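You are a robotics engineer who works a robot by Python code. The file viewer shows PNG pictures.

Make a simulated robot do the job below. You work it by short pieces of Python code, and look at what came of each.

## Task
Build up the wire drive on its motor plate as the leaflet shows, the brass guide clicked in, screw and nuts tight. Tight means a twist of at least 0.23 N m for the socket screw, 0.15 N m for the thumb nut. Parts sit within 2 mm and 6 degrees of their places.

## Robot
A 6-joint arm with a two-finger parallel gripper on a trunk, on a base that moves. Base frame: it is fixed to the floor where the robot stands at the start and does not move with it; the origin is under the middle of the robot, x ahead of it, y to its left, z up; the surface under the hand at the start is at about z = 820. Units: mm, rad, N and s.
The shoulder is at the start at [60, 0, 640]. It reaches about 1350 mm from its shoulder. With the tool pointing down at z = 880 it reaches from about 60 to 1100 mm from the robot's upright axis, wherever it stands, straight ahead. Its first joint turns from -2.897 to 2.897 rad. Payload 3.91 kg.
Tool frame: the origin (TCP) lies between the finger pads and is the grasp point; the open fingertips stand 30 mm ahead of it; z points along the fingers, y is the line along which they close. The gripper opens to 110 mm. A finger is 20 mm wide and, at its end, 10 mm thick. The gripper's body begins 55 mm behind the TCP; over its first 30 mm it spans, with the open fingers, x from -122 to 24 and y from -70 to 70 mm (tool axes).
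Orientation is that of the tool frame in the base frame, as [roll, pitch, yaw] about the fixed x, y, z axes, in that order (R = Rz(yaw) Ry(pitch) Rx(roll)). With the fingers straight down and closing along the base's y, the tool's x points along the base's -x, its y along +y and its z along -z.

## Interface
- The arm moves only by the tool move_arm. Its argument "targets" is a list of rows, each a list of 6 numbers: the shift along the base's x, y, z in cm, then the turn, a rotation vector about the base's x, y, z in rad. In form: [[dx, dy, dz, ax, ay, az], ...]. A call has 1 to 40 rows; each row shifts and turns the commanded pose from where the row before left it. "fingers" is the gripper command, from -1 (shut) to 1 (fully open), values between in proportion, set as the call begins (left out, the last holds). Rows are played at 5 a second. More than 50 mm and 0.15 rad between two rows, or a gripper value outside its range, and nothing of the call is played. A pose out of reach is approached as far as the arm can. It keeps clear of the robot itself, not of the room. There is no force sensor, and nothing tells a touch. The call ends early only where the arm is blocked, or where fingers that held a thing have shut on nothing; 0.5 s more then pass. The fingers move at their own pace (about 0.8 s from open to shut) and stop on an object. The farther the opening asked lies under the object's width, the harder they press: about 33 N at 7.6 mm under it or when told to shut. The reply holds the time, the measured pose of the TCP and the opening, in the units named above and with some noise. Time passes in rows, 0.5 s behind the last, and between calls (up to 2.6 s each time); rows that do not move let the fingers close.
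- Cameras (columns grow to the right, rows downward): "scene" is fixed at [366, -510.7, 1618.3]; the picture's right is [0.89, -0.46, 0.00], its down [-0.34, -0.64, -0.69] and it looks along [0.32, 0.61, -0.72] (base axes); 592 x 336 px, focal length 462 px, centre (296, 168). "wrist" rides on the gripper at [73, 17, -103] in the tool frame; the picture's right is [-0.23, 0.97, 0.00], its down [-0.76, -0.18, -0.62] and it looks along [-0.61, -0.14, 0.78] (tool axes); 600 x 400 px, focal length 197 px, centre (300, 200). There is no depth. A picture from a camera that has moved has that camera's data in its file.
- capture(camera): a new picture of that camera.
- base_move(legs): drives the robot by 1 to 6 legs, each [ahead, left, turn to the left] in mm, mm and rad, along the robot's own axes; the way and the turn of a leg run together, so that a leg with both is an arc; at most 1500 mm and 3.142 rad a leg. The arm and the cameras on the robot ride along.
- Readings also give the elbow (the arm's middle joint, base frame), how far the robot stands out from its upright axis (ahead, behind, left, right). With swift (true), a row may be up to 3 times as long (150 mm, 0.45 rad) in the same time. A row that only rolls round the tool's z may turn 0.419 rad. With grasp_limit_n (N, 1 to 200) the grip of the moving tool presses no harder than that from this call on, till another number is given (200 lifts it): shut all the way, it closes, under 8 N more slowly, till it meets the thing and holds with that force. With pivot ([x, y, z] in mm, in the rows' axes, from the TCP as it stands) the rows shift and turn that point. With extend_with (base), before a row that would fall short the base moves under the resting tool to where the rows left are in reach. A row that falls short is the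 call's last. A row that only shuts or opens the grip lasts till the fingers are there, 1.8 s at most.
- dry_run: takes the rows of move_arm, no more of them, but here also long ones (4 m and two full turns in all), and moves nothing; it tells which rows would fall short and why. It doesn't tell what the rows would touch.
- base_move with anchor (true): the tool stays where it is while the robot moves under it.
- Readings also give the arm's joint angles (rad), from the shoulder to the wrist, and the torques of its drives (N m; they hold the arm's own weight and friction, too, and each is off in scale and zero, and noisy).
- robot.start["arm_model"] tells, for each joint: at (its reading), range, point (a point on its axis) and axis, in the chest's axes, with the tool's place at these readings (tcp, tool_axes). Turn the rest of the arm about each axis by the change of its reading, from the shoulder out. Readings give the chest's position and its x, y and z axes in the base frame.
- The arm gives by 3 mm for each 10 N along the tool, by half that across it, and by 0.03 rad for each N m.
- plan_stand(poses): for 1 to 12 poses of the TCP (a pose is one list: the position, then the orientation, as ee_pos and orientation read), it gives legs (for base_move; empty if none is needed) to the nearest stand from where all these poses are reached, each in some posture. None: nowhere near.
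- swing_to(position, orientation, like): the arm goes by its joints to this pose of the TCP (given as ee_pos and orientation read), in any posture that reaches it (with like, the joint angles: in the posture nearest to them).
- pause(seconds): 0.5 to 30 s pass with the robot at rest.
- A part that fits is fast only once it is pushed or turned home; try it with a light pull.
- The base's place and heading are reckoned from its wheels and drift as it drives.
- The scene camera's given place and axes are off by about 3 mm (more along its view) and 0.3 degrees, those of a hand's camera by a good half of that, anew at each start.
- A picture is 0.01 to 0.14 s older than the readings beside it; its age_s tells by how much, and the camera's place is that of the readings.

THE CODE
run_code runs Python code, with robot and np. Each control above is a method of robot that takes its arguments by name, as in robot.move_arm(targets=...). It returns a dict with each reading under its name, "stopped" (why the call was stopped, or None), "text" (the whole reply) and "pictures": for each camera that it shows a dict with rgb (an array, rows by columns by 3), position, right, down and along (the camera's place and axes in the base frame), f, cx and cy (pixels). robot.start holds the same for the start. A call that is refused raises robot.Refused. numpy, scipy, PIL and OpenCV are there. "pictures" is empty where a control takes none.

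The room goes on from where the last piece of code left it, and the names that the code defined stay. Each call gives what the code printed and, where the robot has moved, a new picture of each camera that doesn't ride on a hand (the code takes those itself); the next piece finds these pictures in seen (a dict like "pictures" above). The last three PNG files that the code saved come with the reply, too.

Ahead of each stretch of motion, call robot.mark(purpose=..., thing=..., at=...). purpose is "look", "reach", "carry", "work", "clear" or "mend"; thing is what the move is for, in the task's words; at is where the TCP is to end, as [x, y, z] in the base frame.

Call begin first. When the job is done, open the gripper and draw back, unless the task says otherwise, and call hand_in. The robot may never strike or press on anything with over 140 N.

Request:
begin()

```text
The code runs in /workdir/runs/start0.
clock: 0.0
ee_pos: [586.9, -89.4, 1207.4]
orientation: [-3.141, -0.002, 3.14]
opening: 110.2
joint angles: [0.168, -0.058, 0.0, 1.382, 0.0, 1.817, -0.168]
joint torques: [1.24, -17.0, -0.84, -12.13, 0.4, -0.42, -0.2]
elbow: [73.8, -2.5, 1233.4]
robot x, y, heading: [0.8, 0.8, -0.001]
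stands out: [711.0, 305.0, 305.0, 305.0]
chest position: [61.1, -0.0, 639.5]
chest axes: [[1.0, 0.0, -0.0026], [0.0, 1.0, 0.0003], [0.0026, -0.0003, 1.0]]
at 0 s; pictures: scene
```

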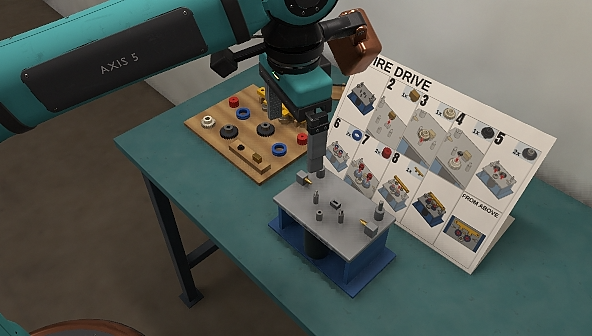

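```python
from PIL import Image
import cv2
print(robot.start.keys())
print(robot.start['arm_model'])
def save(p,name,scale=2,crop=None):
    im=Image.fromarray(p['rgb'])
    if crop: im=im.crop(crop)
    im=im.resize((int(im.width*scale),int(im.height*scale)),Image.LANCZOS)
    im.save(name)
r=robot.capture(camera='wrist'); w0=r['pictures']['wrist']
print({k:v for k,v in w0.items() if k!='rgb'})
save(w0,'w0.png',2)
r=robot.capture(camera='scene'); s0=r['pictures']['scene']
print({k:v for k,v in s0.items() if k!='rgb'})
save(s0,'s0a.png',5,(310,40,570,290))
save(s0,'s0b.png',5,(170,60,420,310))
print(r['text'])
```

```text
dict_keys(['stopped', 'text', 'clock', 'ee_pos', 'orientation', 'opening', 'joint angles', 'joint torques', 'elbow', 'robot x, y, heading', 'stands out', 'chest position', 'chest axes', 'pictures', 'arm_model'])
{'at': [0.16808, -0.05794, 0.0, 1.3816, 0.00017, 1.81636, -0.16808], 'range': [[-2.86234, 2.86234], [-1.46608, 2.05949], [0.0, 0.0], [0.03491, 2.56563], [-2.86234, 2.86234], [-2.00713, 2.00713], [-3.00197, 3.00197]], 'point': [[-1.3, 0.1, -149.3], [-1.7, 0.2, 0.7], [-12.3, 2.0, 178.2], [8.4, -1.6, 595.2], [164.4, -28.1, 683.3], [519.9, -88.4, 775.3], [520.2, -88.4, 705.3]], 'axis': [[0.0026, -0.0003, -1.0], [0.1672, 0.9859, 0.0002], [0.0, 0.0, 0.0], [0.1672, 0.9859, 0.0002], [0.9553, -0.1621, 0.2473], [0.1672, 0.9859, 0.0004], [0.0043, -0.0003, -1.0]], 'slides': [False, False, False, False, False, False, False], 'tcp': [520.8, -88.5, 570.3], 'tool_axes': [[-1.0, 0.0, -0.0043], [0.0, 1.0, -0.0003], [0.0043, -0.0003, -1.0]]}
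{'position': array([ 514.5,  -71. , 1309.9]), 'right': array([0.2275, 0.9738, 0.001 ]), 'down': array([ 0.7617, -0.1786,  0.6228]), 'along': array([ 0.6067, -0.1409, -0.7824]), 'f': 196.7, 'cx': 300.0, 'cy': 200.0, 'age_s': 0.027}
{'position': array([ 366. , -510.7, 1618.3]), 'right': array([ 0.8855, -0.4647,  0.    ]), 'down': array([-0.3363, -0.6409, -0.6901]), 'along': array([ 0.3206,  0.611 , -0.7238]), 'f': 461.6, 'cx': 296.0, 'cy': 168.0, 'age_s': 0.031}
taken
at 0 s; pictures: w0.png, s0a.png, s0b.png
```

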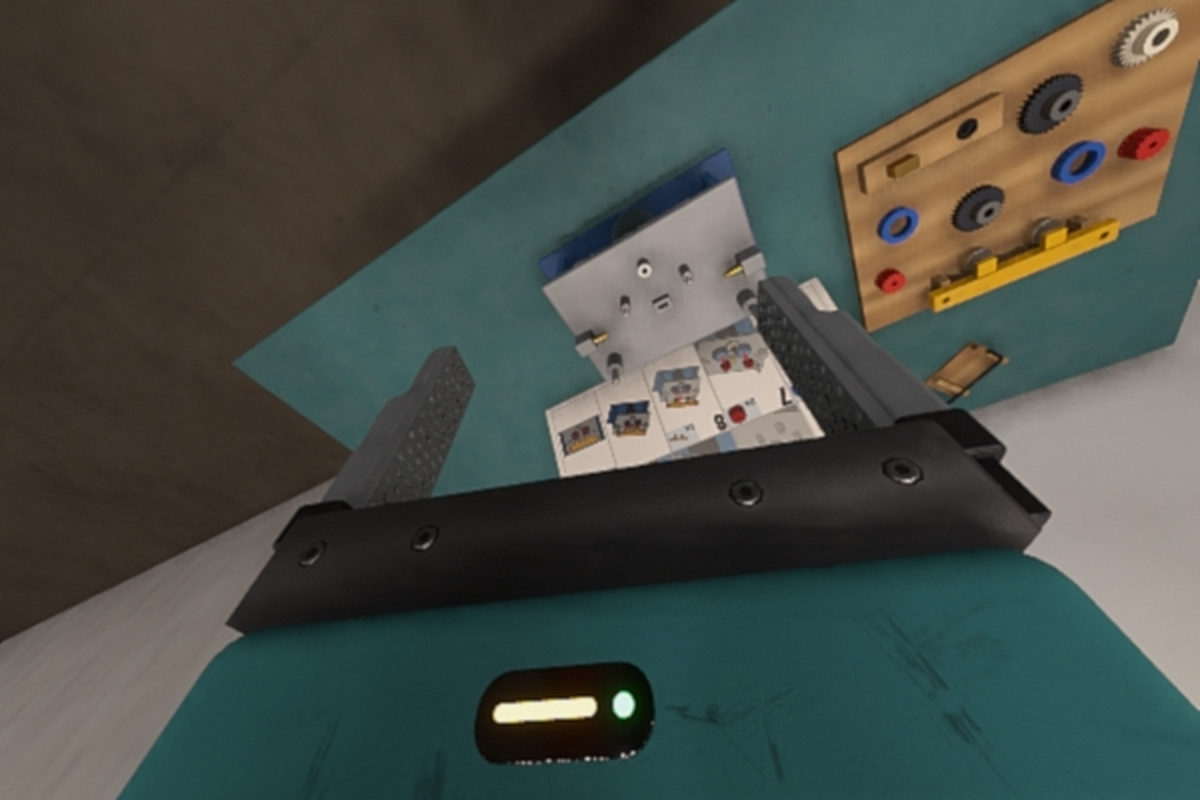

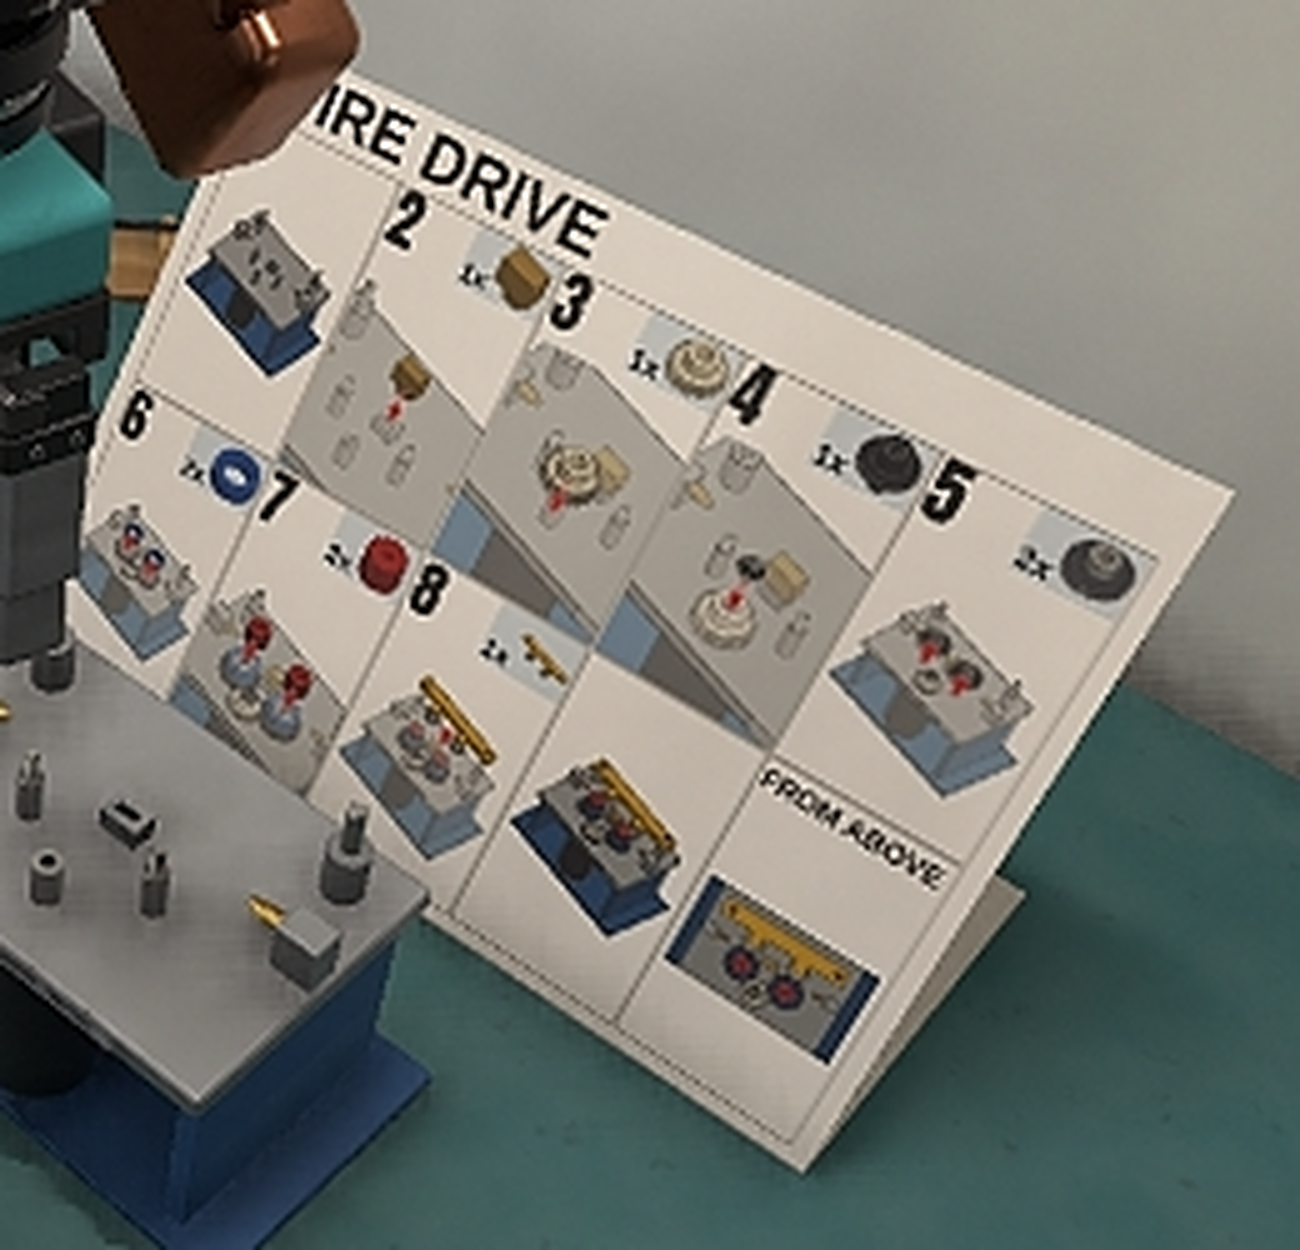

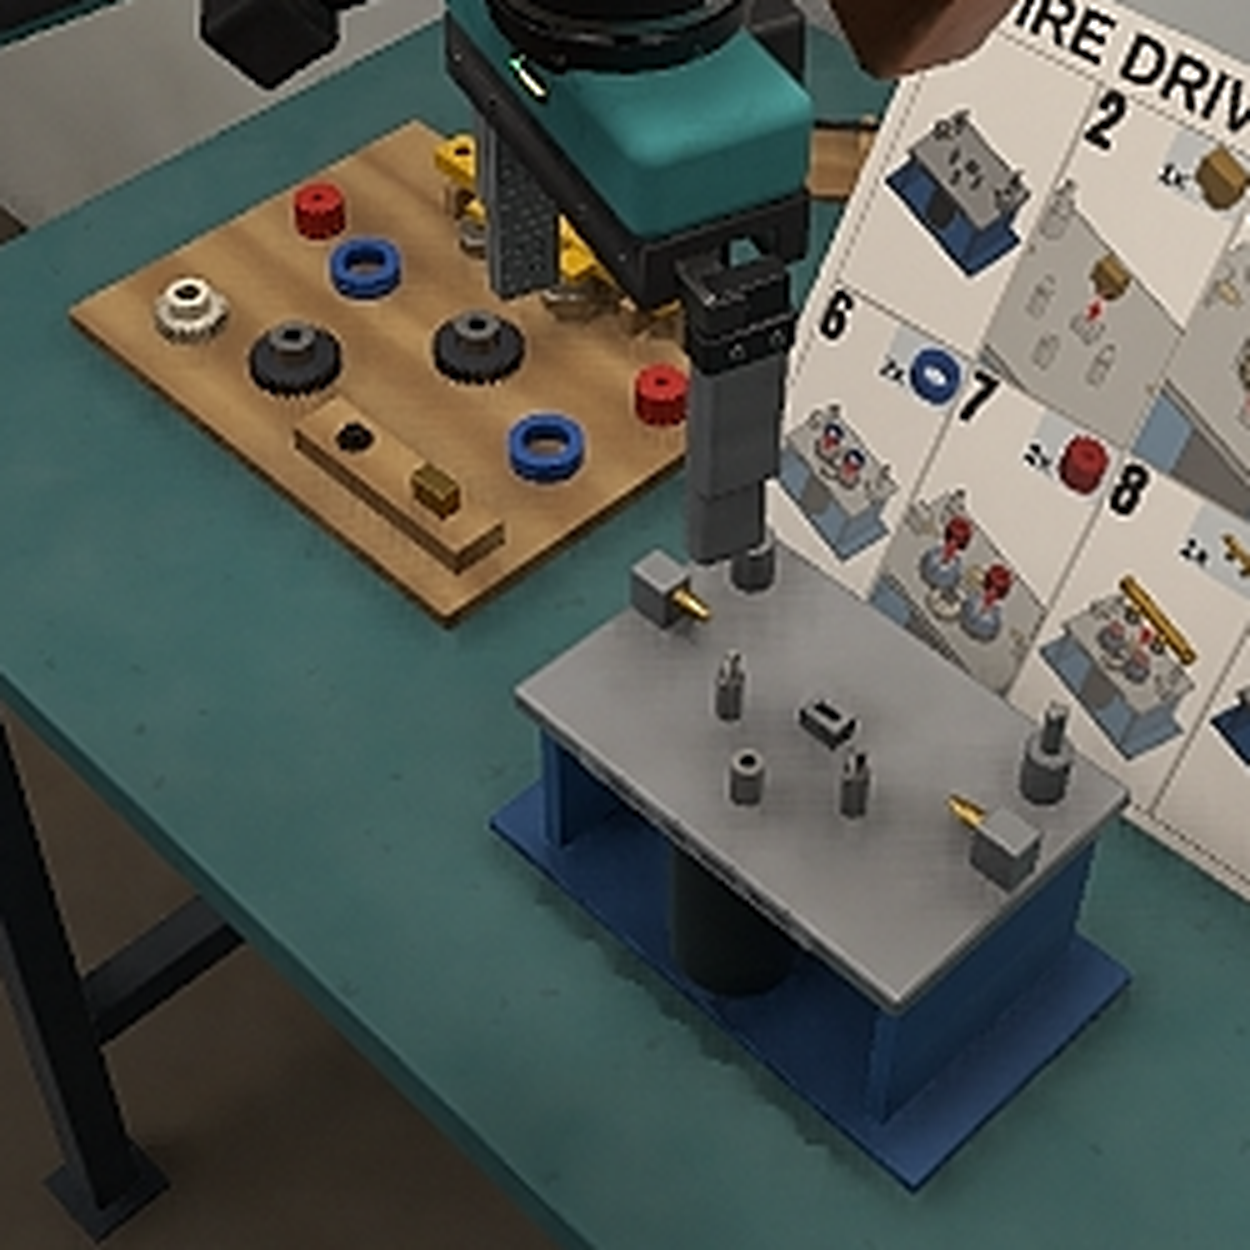

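```python
def cap(cam,n=6):
    ps=[robot.capture(camera=cam) for _ in range(n)]
    p=dict(ps[-1]['pictures'][cam])
    a=np.mean([q['pictures'][cam]['rgb'].astype(float) for q in ps],0)
    p['rgbf']=a
    p['rgb']=np.clip(a+.5,0,255).astype(np.uint8)
    for k in ['position','right','down','along']:
        p[k]=np.mean([q['pictures'][cam][k] for q in ps],0)
    p['last']={k:v for k,v in ps[-1].items() if k!='pictures'}
    return p
w0=cap('wrist',10); s0=cap('scene',10)
print(w0['last'])
print({k:v for k,v in w0.items() if k not in('rgb','rgbf','last')})
save(w0,'a.png',6,(400,0,600,215))
save(w0,'b.png',7,(255,65,425,245))
save(s0,'c.png',9,(340,70,490,200))
```

```text
{'stopped': None, 'text': 'taken', 'taken': ''}
{'position': array([ 514.5,  -71. , 1309.9]), 'right': array([0.2275, 0.9738, 0.001 ]), 'down': array([ 0.7617, -0.1786,  0.6228]), 'along': array([ 0.6067, -0.1409, -0.7824]), 'f': 196.7, 'cx': 300.0, 'cy': 200.0, 'age_s': 0.027}
at 0 s; pictures: a.png, b.png, c.png
```

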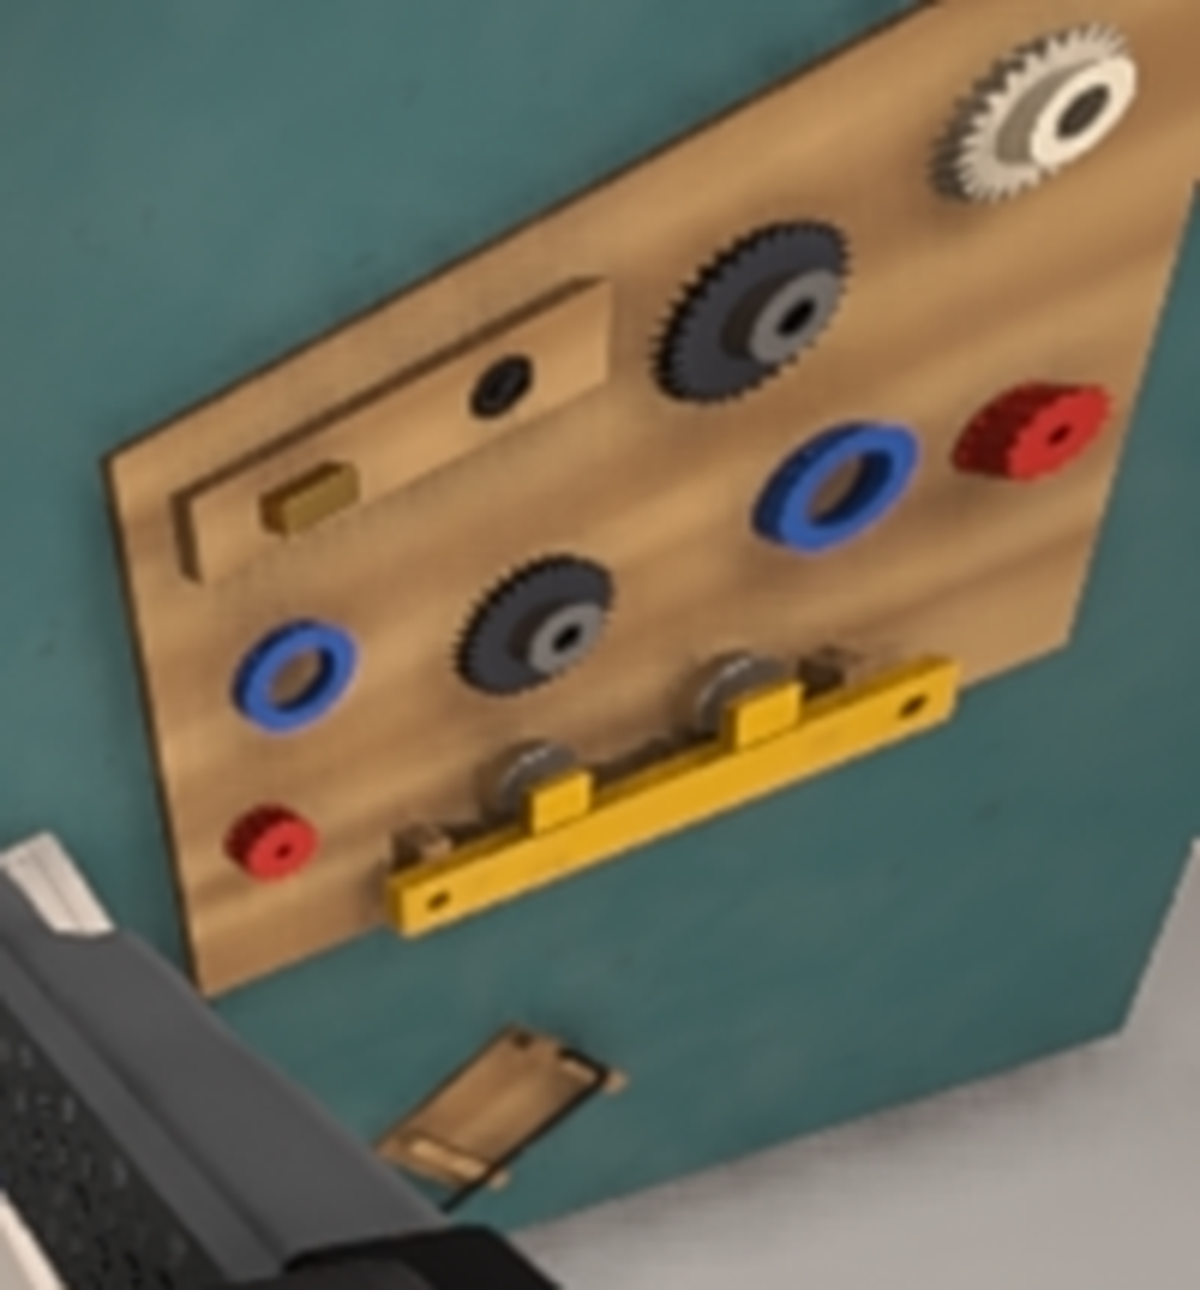

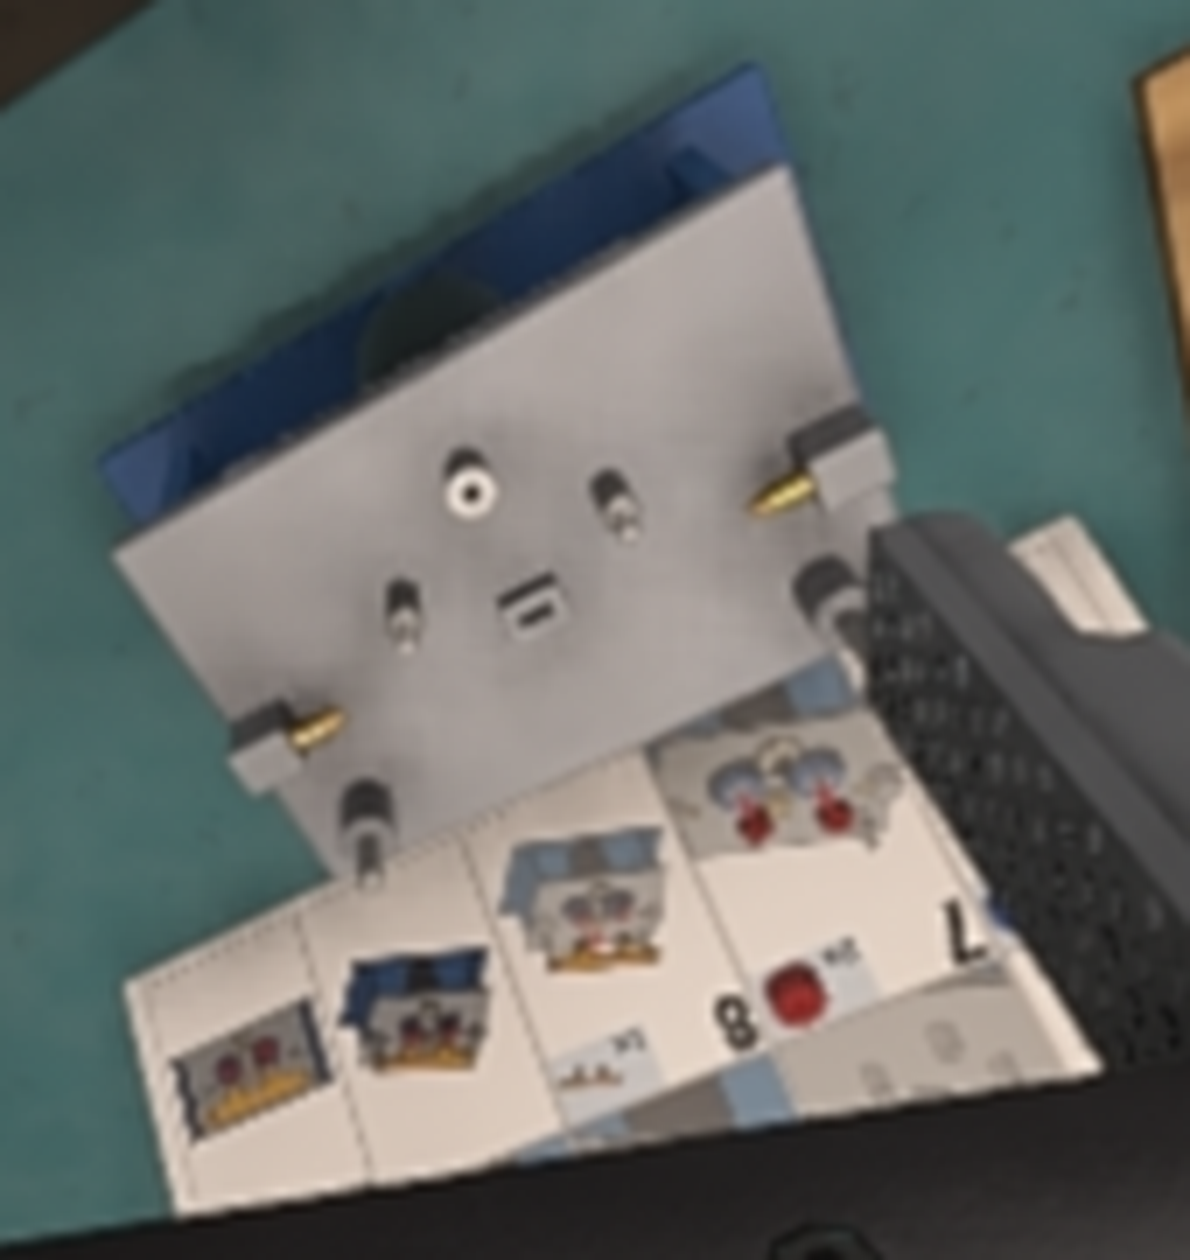

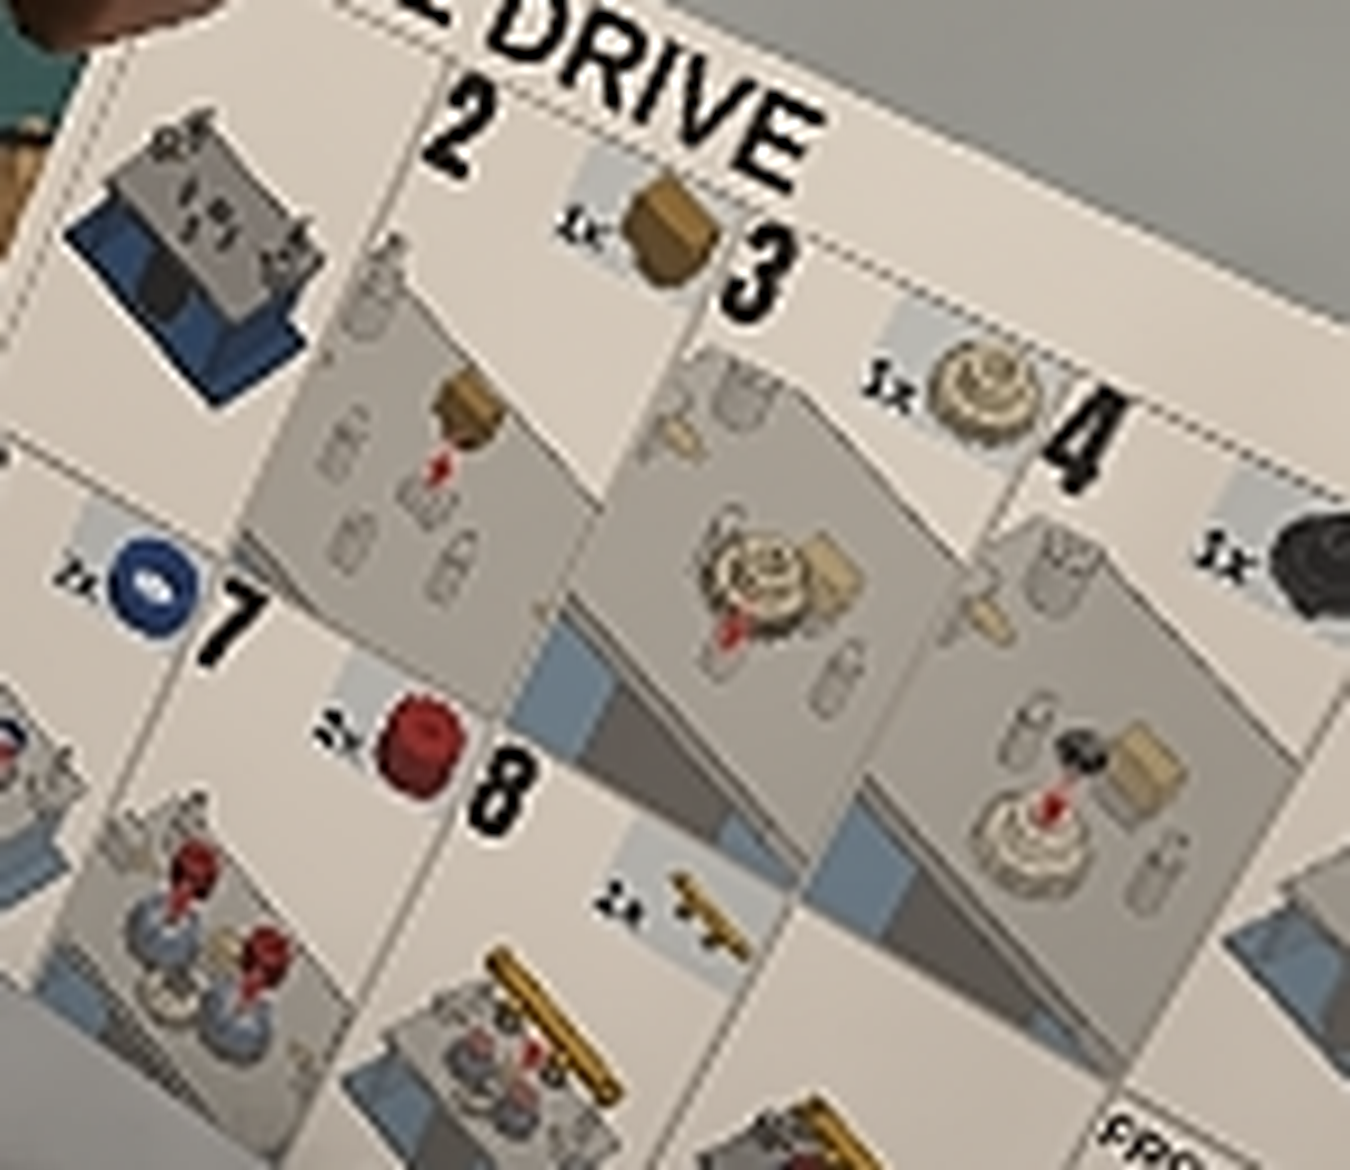

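```python
from scipy.spatial.transform import Rotation as Rot
print(np.abs(w0['rgbf']-w0['rgb']).max())
def ray(p,u,v):
    d=p['along']+p['right']*(u-p['cx'])/p['f']+p['down']*(v-p['cy'])/p['f']
    return np.array(p['position'],float),d/np.linalg.norm(d)
def onz(p,u,v,z):
    o,d=ray(p,u,v); return o+d*(z-o[2])/d[2]
def proj(p,X):
    X=np.asarray(X,float)-p['position']
    zz=X@p['along']
    return np.stack([p['cx']+p['f']*(X@p['right'])/zz,p['cy']+p['f']*(X@p['down'])/zz],-1)
def tri(obs):
    A=np.zeros((3,3));b=np.zeros(3)
    for p,u,v in obs:
        o,d=ray(p,u,v);M=np.eye(3)-np.outer(d,d);A+=M;b+=M@o
    X=np.linalg.solve(A,b)
    return X,[np.round(proj(p,X)-[u,v],1) for p,u,v in obs]
np.set_printoptions(precision=3,suppress=True,linewidth=150)
# pixel coordinates: continuous, (0,0)= top-left corner of picture
A=lambda x,y:(w0,400+x/6,y/6)
B=lambda x,y:(w0,255+x/7,65+y/7)
S=lambda x,y:(s0,170+x/5,60+y/5)
pts={'plate_nl':(B(787,163),S(516,692)),'plate_nr':(B(113,556),S(897,1001)),'shaft':(B(471,493),S(747,762)),
'studL':(B(630,530),S(733,655)),'studR':(B(405,645),S(858,755)),'postR':(B(371,880),S(1057,708)),'socket':(B(535,613),S(828,715)),
'white':(A(1083,110),S(187,292)),'gearA':(A(795,316),S(292,334)),'gearB':(A(567,637),S(478,322)),'ringA':(A(845,487),S(365,260)),'ringB':(A(299,677),S(546,438)),
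'nutA':(A(1058,433),S(320,198)),'nutB':(A(282,850),S(661,381)),'screw':(A(503,387),S(354,434)),'guide':(A(318,505),S(436,480)),
'trayc':(A(112,463),S(450,617)),'basec':(B(752,62),S(492,820)),'basec2':(B(100,463),S(915,1183))}
for k,o in pts.items(): print(k,*tri(o))
```

```text
0.5
plate_nl [601.282  32.296 912.265] [array([ 0.1, -0.9]), array([ 0.7, -0.2])]
plate_nr [ 655.698 -164.526  924.105] [array([-0.3, -1.4]), array([ 1.3, -0.8])]
shaft [653.951 -60.441 942.43 ] [array([-0.2, -1.5]), array([ 1.3, -0.7])]
studL [669.084 -21.4   954.747] [array([-0.2, -1.3]), array([ 1. , -0.7])]
studR [685.748 -85.744 957.262] [array([-0.4, -1.7]), array([ 1.4, -1.1])]
postR [ 753.107 -109.863  971.683] [array([-0.4, -1.1]), array([ 0.9, -1. ])]
socket [697.361 -47.74  932.069] [array([-0.3, -1.4]), array([ 1.2, -0.9])]
white [600.62  458.72  800.361] [array([-0.9,  0.6]), array([-0.4, -0.1])]
gearA [636.226 387.731 809.911] [array([ 0.3, -0.3]), array([0.2, 0.1])]
gearB [723.703 338.393 822.535] [array([ 0.1, -1. ]), array([ 0.7, -0.4])]
ringA [704.866 452.752 787.173] [array([ 0.4, -0.8]), array([ 0.5, -0.1])]
ringB [714.727 239.769 826.034] [array([ 0.1, -0.9]), array([ 0.7, -0.4])]
nutA [720.59  571.767 742.596] [array([ 0.1, -0.1]), array([0.1, 0. ])]
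nutB [779.568 239.517 838.597] [array([-0.3, -1.2]), array([ 0.8, -0.9])]
screw [631.396 287.456 824.179] [array([ 0.5, -0.8]), array([ 0.5, -0. ])]
guide [649.663 225.17  839.065] [array([ 0.4, -1.2]), array([ 0.9, -0.2])]
trayc [628.441 169.058 806.903] [array([ 0.2, -0.7]), array([ 0.5, -0.1])]
basec [593.237  47.988 813.818] [array([ 0.1, -0.7]), array([ 0.5, -0.1])]
basec2 [ 661.498 -183.581  819.522] [array([-0.1, -0.9]), array([ 1. , -0.5])]
at 0 s; pictures: none, as the robot has not moved
```

```python
from PIL import ImageDraw
def ortho(p,z,xr,yr,s=4,grid=20,name=None):
    # image: up = +x, left = +y
    H=int((xr[1]-xr[0])*s);W=int((yr[1]-yr[0])*s)
    xs=xr[1]-(np.arange(H)+.5)/s; ys=yr[1]-(np.arange(W)+.5)/s
    X=np.stack(np.broadcast_arrays(xs[:,None],ys[None,:],z),-1).astype(float)
    uv=proj(p,X).astype(np.float32)-0.5
    im=cv2.remap(p['rgb'],uv[...,0],uv[...,1],cv2.INTER_CUBIC)
    im=Image.fromarray(im);d=ImageDraw.Draw(im,'RGBA')
    if grid:
        for x in np.arange(np.ceil(xr[0]/grid)*grid,xr[1],grid):
            d.line([(0,(xr[1]-x)*s),(W,(xr[1]-x)*s)],fill=(255,255,255,50));d.text((2,(xr[1]-x)*s),'%g'%x,fill=(255,255,0))
        for y in np.arange(np.ceil(yr[0]/grid)*grid,yr[1],grid):
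            d.line([((yr[1]-y)*s,0),((yr[1]-y)*s,H)],fill=(255,255,255,50));d.text(((yr[1]-y)*s+2,2),'%g'%y,fill=(255,255,0))
    if name: im.save(name)
    return im
ortho(w0,845,(540,1020),(120,500),2.6,20,'a.png')
ortho(s0,845,(540,1020),(120,500),2.6,20,'b.png')
a=ortho(w0,920,(580,800),(-190,90),3,20);b=ortho(s0,920,(580,800),(-190,90),3,20)
def stack(ims,name,horiz=True):
    if horiz:
        c=Image.new('RGB',(sum(i.width for i in ims),max(i.height for i in ims)));x=0
        for i in ims: c.paste(i,(x,0));x+=i.width
    else:
        c=Image.new('RGB',(max(i.width for i in ims),sum(i.height for i in ims)));x=0
        for i in ims: c.paste(i,(0,x));x+=i.height
    if name:c.save(name)
    return c
stack([a,b],'c.png',False)
br=onz(s0,471,274.4,822);bl=onz(w0,255+1075/7,65+518/7,822);br2=onz(w0,272.9,205.7,822)
print(br,br2,bl)
e=(bl-br2);e/=np.linalg.norm(e)
o,d=ray(s0,557,138);t=((br-o)@e)/(d@e);print('top right',o+t*d,e)
```

```text
[ 888.036 -251.756  822.   ] [ 895.781 -249.849  822.   ] [762.734 155.183 822.   ]
top right [1018.94  -208.756 1092.512] [-0.312  0.95   0.   ]
at 0 s; pictures: a.png, b.png, c.png
```

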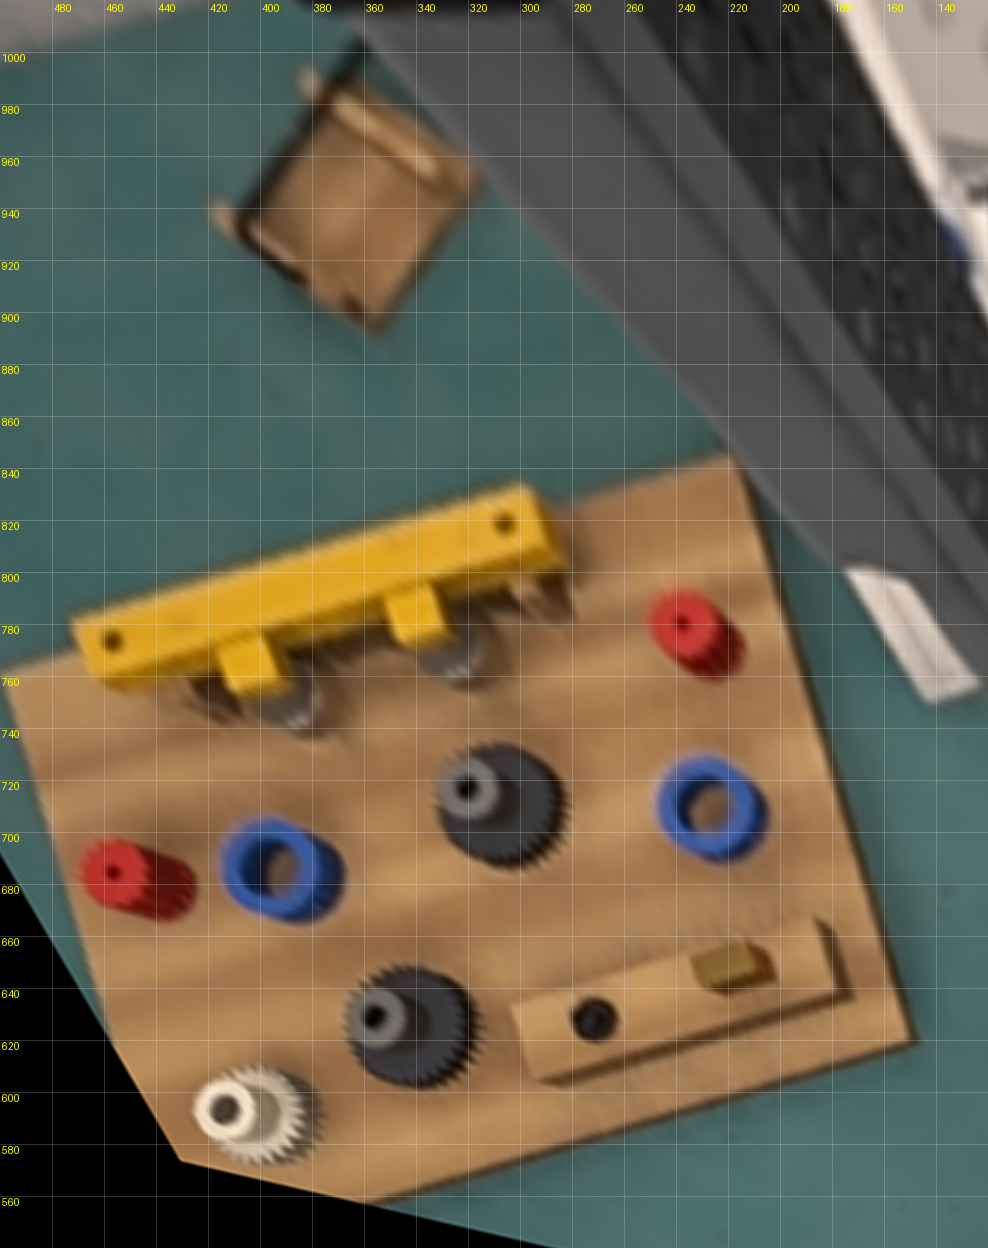

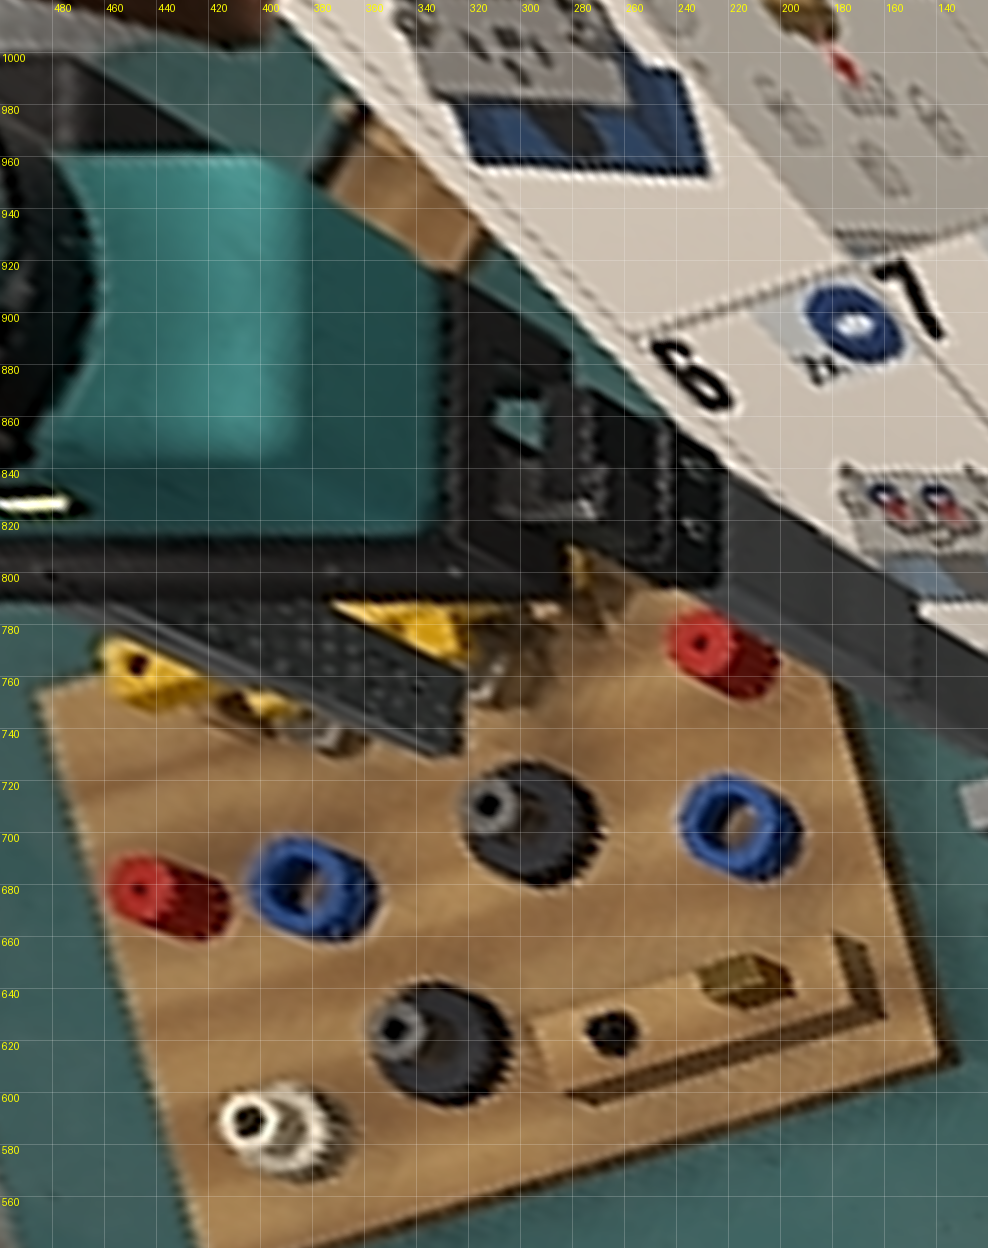

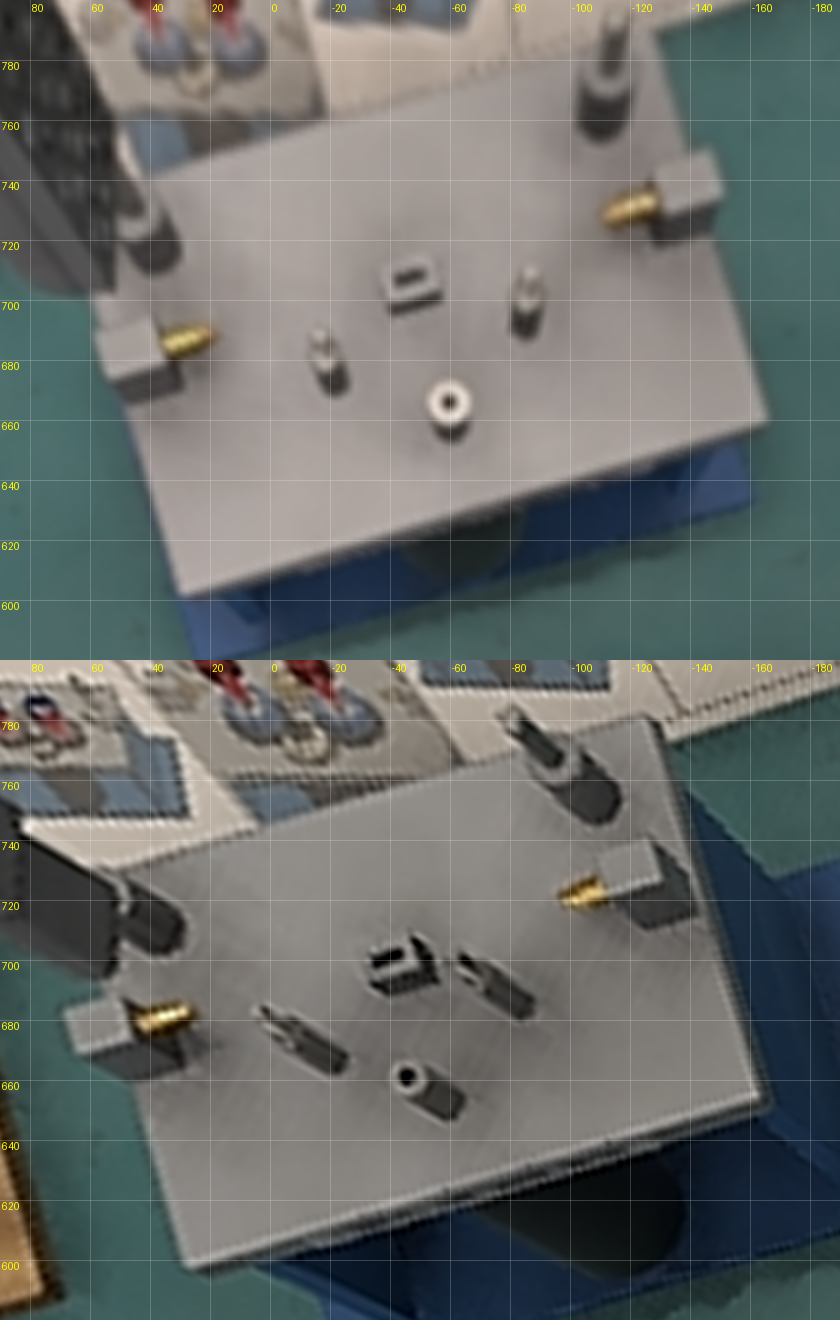

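```python
from scipy.spatial.transform import Slerp
D0=np.diag([-1.,1,-1])
def Rt(yaw_deg): return Rot.from_euler('z',yaw_deg,degrees=True).as_matrix()@D0
def Rof(r): return Rot.from_euler('xyz',r['orientation']).as_matrix()
cmd={'p':np.array(robot.start['ee_pos'],float),'R':Rof(robot.start)}
W={}; LOG=[]
w0['ee']=np.array(robot.start['ee_pos'],float); w0['Ree']=Rof(robot.start); w0['open']=110.2; W['0']=w0
last=robot.start
def fing(mm): return float(np.clip(mm/55-1,-1,1))
def report(r):
    e=Rot.from_matrix(Rof(r)@cmd['R'].T).as_rotvec()
    print('t',r['clock'],'ee',r['ee_pos'],'err',np.round(np.array(r['ee_pos'])-cmd['p'],2),'rerr',np.round(e*1000,1),'open',r['opening'],'q7',r['joint angles'][6],'tq',r['joint torques'],'STOP '+str(r['stopped']) if r['stopped'] else '')
def play(poses,opening=None,quiet=False,**kw):
    global last
    rows=[];p=cmd['p'].copy();R=cmd['R'].copy()
    for pp,RR in poses:
        rows.append([float(x) for x in np.r_[(np.array(pp)-p)/10,Rot.from_matrix(RR@R.T).as_rotvec()]]);p=np.array(pp,float);R=RR
    if opening is not None: kw['fingers']=fing(opening)
    r=robot.move_arm(targets=rows,**kw)
    cmd['p']=p;cmd['R']=R;last=r;LOG.append((p.copy(),R.copy(),{k:v for k,v in r.items() if k!='pictures'}))
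    if not quiet or r['stopped']: report(r)
    if r['stopped']: print(r['text'])
    return r
def path(wps,step=42,rstep=0.13,rnd=25,nmin=1,ease=True):
    # wps: list of (pos,R); rounded corners, eased ends
    P=[cmd['p']]+[np.array(w[0],float) for w in wps];Rs=[cmd['R']]+[w[1] for w in wps]
    L=[max(np.linalg.norm(P[i+1]-P[i])/step,Rot.from_matrix(Rs[i+1]@Rs[i].T).magnitude()/rstep,1e-4) for i in range(len(wps))]
    T=np.r_[0,np.cumsum(L)];P=np.array(P);sl=Slerp(T,Rot.from_matrix(np.array(Rs)))
    lin=lambda t:np.array([np.interp(t,T,P[:,k]) for k in range(3)])
    def pos(t):
        for i in range(1,len(T)-1):
            h=min(rnd/step,L[i-1]*.45,L[i]*.45)
            if abs(t-T[i])<h:
                s=(t-T[i]+h)/(2*h);return (1-s)**2*lin(T[i]-h)+2*s*(1-s)*P[i]+s*s*lin(T[i]+h)
        return lin(t)
    n=max(nmin,1)
    while True:
        k=np.arange(n);v=np.minimum(1,np.minimum((k+1)/2.5,(n-k)/3)) if ease else np.ones(n)
        if v.sum()>=T[-1]: break
        n+=1
    ts=np.minimum(np.cumsum(v)/v.sum()*T[-1],T[-1])
    return [(pos(t),sl(t).as_matrix()) for t in ts]
def go(wps,opening=None,step=42,rstep=.13,rnd=25,nmin=1,**kw):
    return play(path(wps,step,rstep,rnd,nmin),opening,**kw)
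def snap(name):
    p=dict(robot.capture(camera='wrist')['pictures']['wrist'])
    p['ee']=np.array(last['ee_pos'],float);p['Ree']=Rof(last);p['open']=last['opening'];p['cmd']=(cmd['p'].copy(),cmd['R'].copy())
    W[name]=p;return p
YAW=16.3
robot.mark(purpose='reach',thing='brass guide',at=[648,221,873])
r=go([([620,80,1075],Rt(9))],opening=70)
print(r['text'],r['pictures'].keys())
p=snap('1');save(p,'a.png',2.5)
for q in (w0,p):
    print(q['Ree'].T@(q['position']-q['ee']),q['Ree'].T@q['right'],q['Ree'].T@q['along'],q['age_s'])
```

```text
t 2.8 ee [618.1, 79.4, 1074.3] err [-1.9 -0.6 -0.7] rerr [ 3.2 -3.5  2.5] open 70.1 q7 -0.019 tq [2.28, -18.3, -0.8, -12.83, 0.44, -0.46, -0.2] 
clock: 2.8
ee_pos: [618.1, 79.4, 1074.3]
orientation: [3.139, 0.004, -2.982]
opening: 70.1
joint angles: [-0.141, -0.056, 0.0, 1.623, 0.002, 1.566, -0.019]
joint torques: [2.28, -18.3, -0.8, -12.83, 0.44, -0.46, -0.2]
elbow: [75.0, 2.6, 1235.2]
joints allow a turn about the tool's z of: [2.967, -2.967]
robot x, y, heading: [0.8, 0.8, -0.001]
stands out: [744.0, 305.0, 305.0, 305.0]
chest position: [61.2, 0.4, 639.5]
chest axes: [[1.0, 0.0, -0.0027], [0.0, 1.0, -0.0003], [0.0027, 0.0003, 1.0]] dict_keys([])
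[  72.634   18.224 -102.366] [-0.226  0.974 -0.002] [-0.608 -0.139  0.781] 0.027
[  71.046   16.936 -103.341] [-0.226  0.974  0.001] [-0.608 -0.142  0.781] 0.036
at 3 s; pictures: scene, a.png
```

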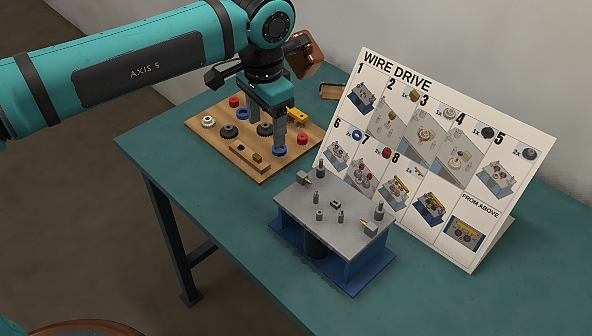

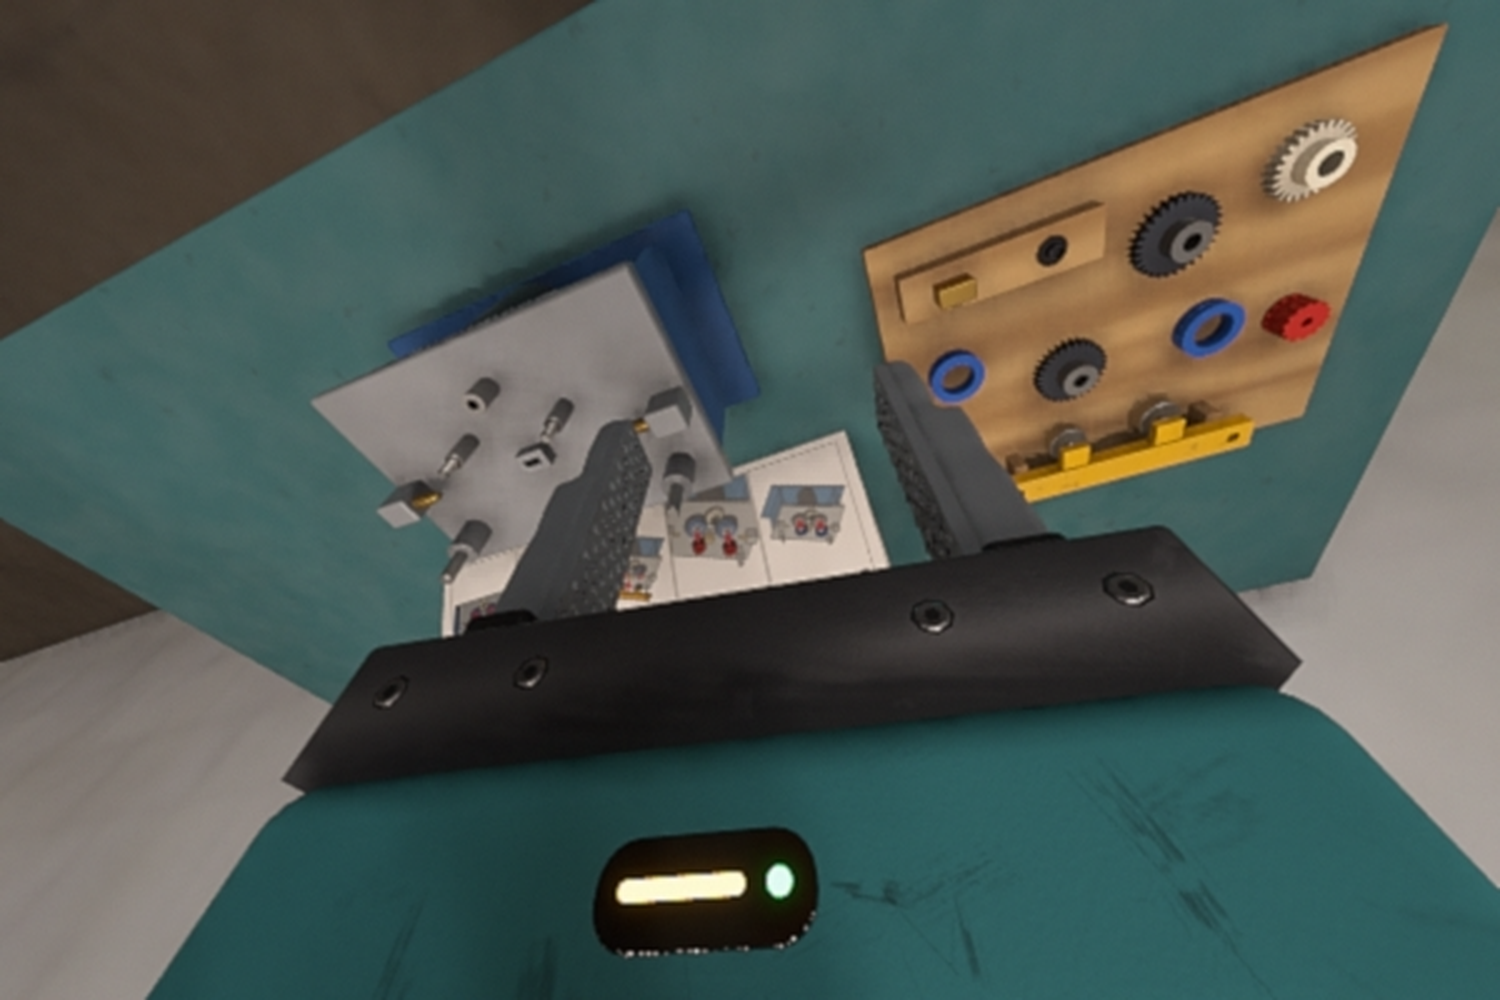

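```python
s1=seen['scene']
w0['cmd']=(w0['ee'],w0['Ree'])
def rel(q):
    p,R=q['cmd']
    print('cmd',R.T@(q['position']-p),R.T@q['right']*1000,R.T@q['along']*1000,'| ee',q['Ree'].T@(q['position']-q['ee']),q['age_s'])
rel(w0);rel(W['1'])
p=snap('1b');rel(p)
r=go([([645,215,965],Rt(YAW))],opening=48)
p=snap('2');rel(p);save(p,'a.png',2.5)
save(s1,'b.png',6,(190,0,370,160))
```

```text
cmd [  72.634   18.224 -102.366] [-225.946  974.16    -2.029] [-608.487 -139.471  781.267] | ee [  72.634   18.224 -102.366] 0.027
cmd [  73.471   16.193 -102.4  ] [-223.336  974.763   -2.1  ] [-611.089 -138.298  779.4  ] | ee [  71.046   16.936 -103.341] 0.036
cmd [  73.471   16.193 -102.4  ] [-223.336  974.763   -2.1  ] [-611.089 -138.298  779.4  ] | ee [  71.046   16.936 -103.341] 0.036
t 4.5 ee [644.0, 214.8, 965.1] err [-1.  -0.2  0.1] rerr [ 1.7 -3.7 -1.9] open 48.0 q7 0.072 tq [1.4, -25.15, -0.69, -12.47, 0.3, -0.52, -0.16] 
cmd [  72.872   17.663 -101.8  ] [-230.364  973.056   -1.4  ] [-609.309 -143.167  779.9  ] | ee [  71.482   17.498 -101.976] 0.052
at 5 s; pictures: scene, a.png, b.png
```

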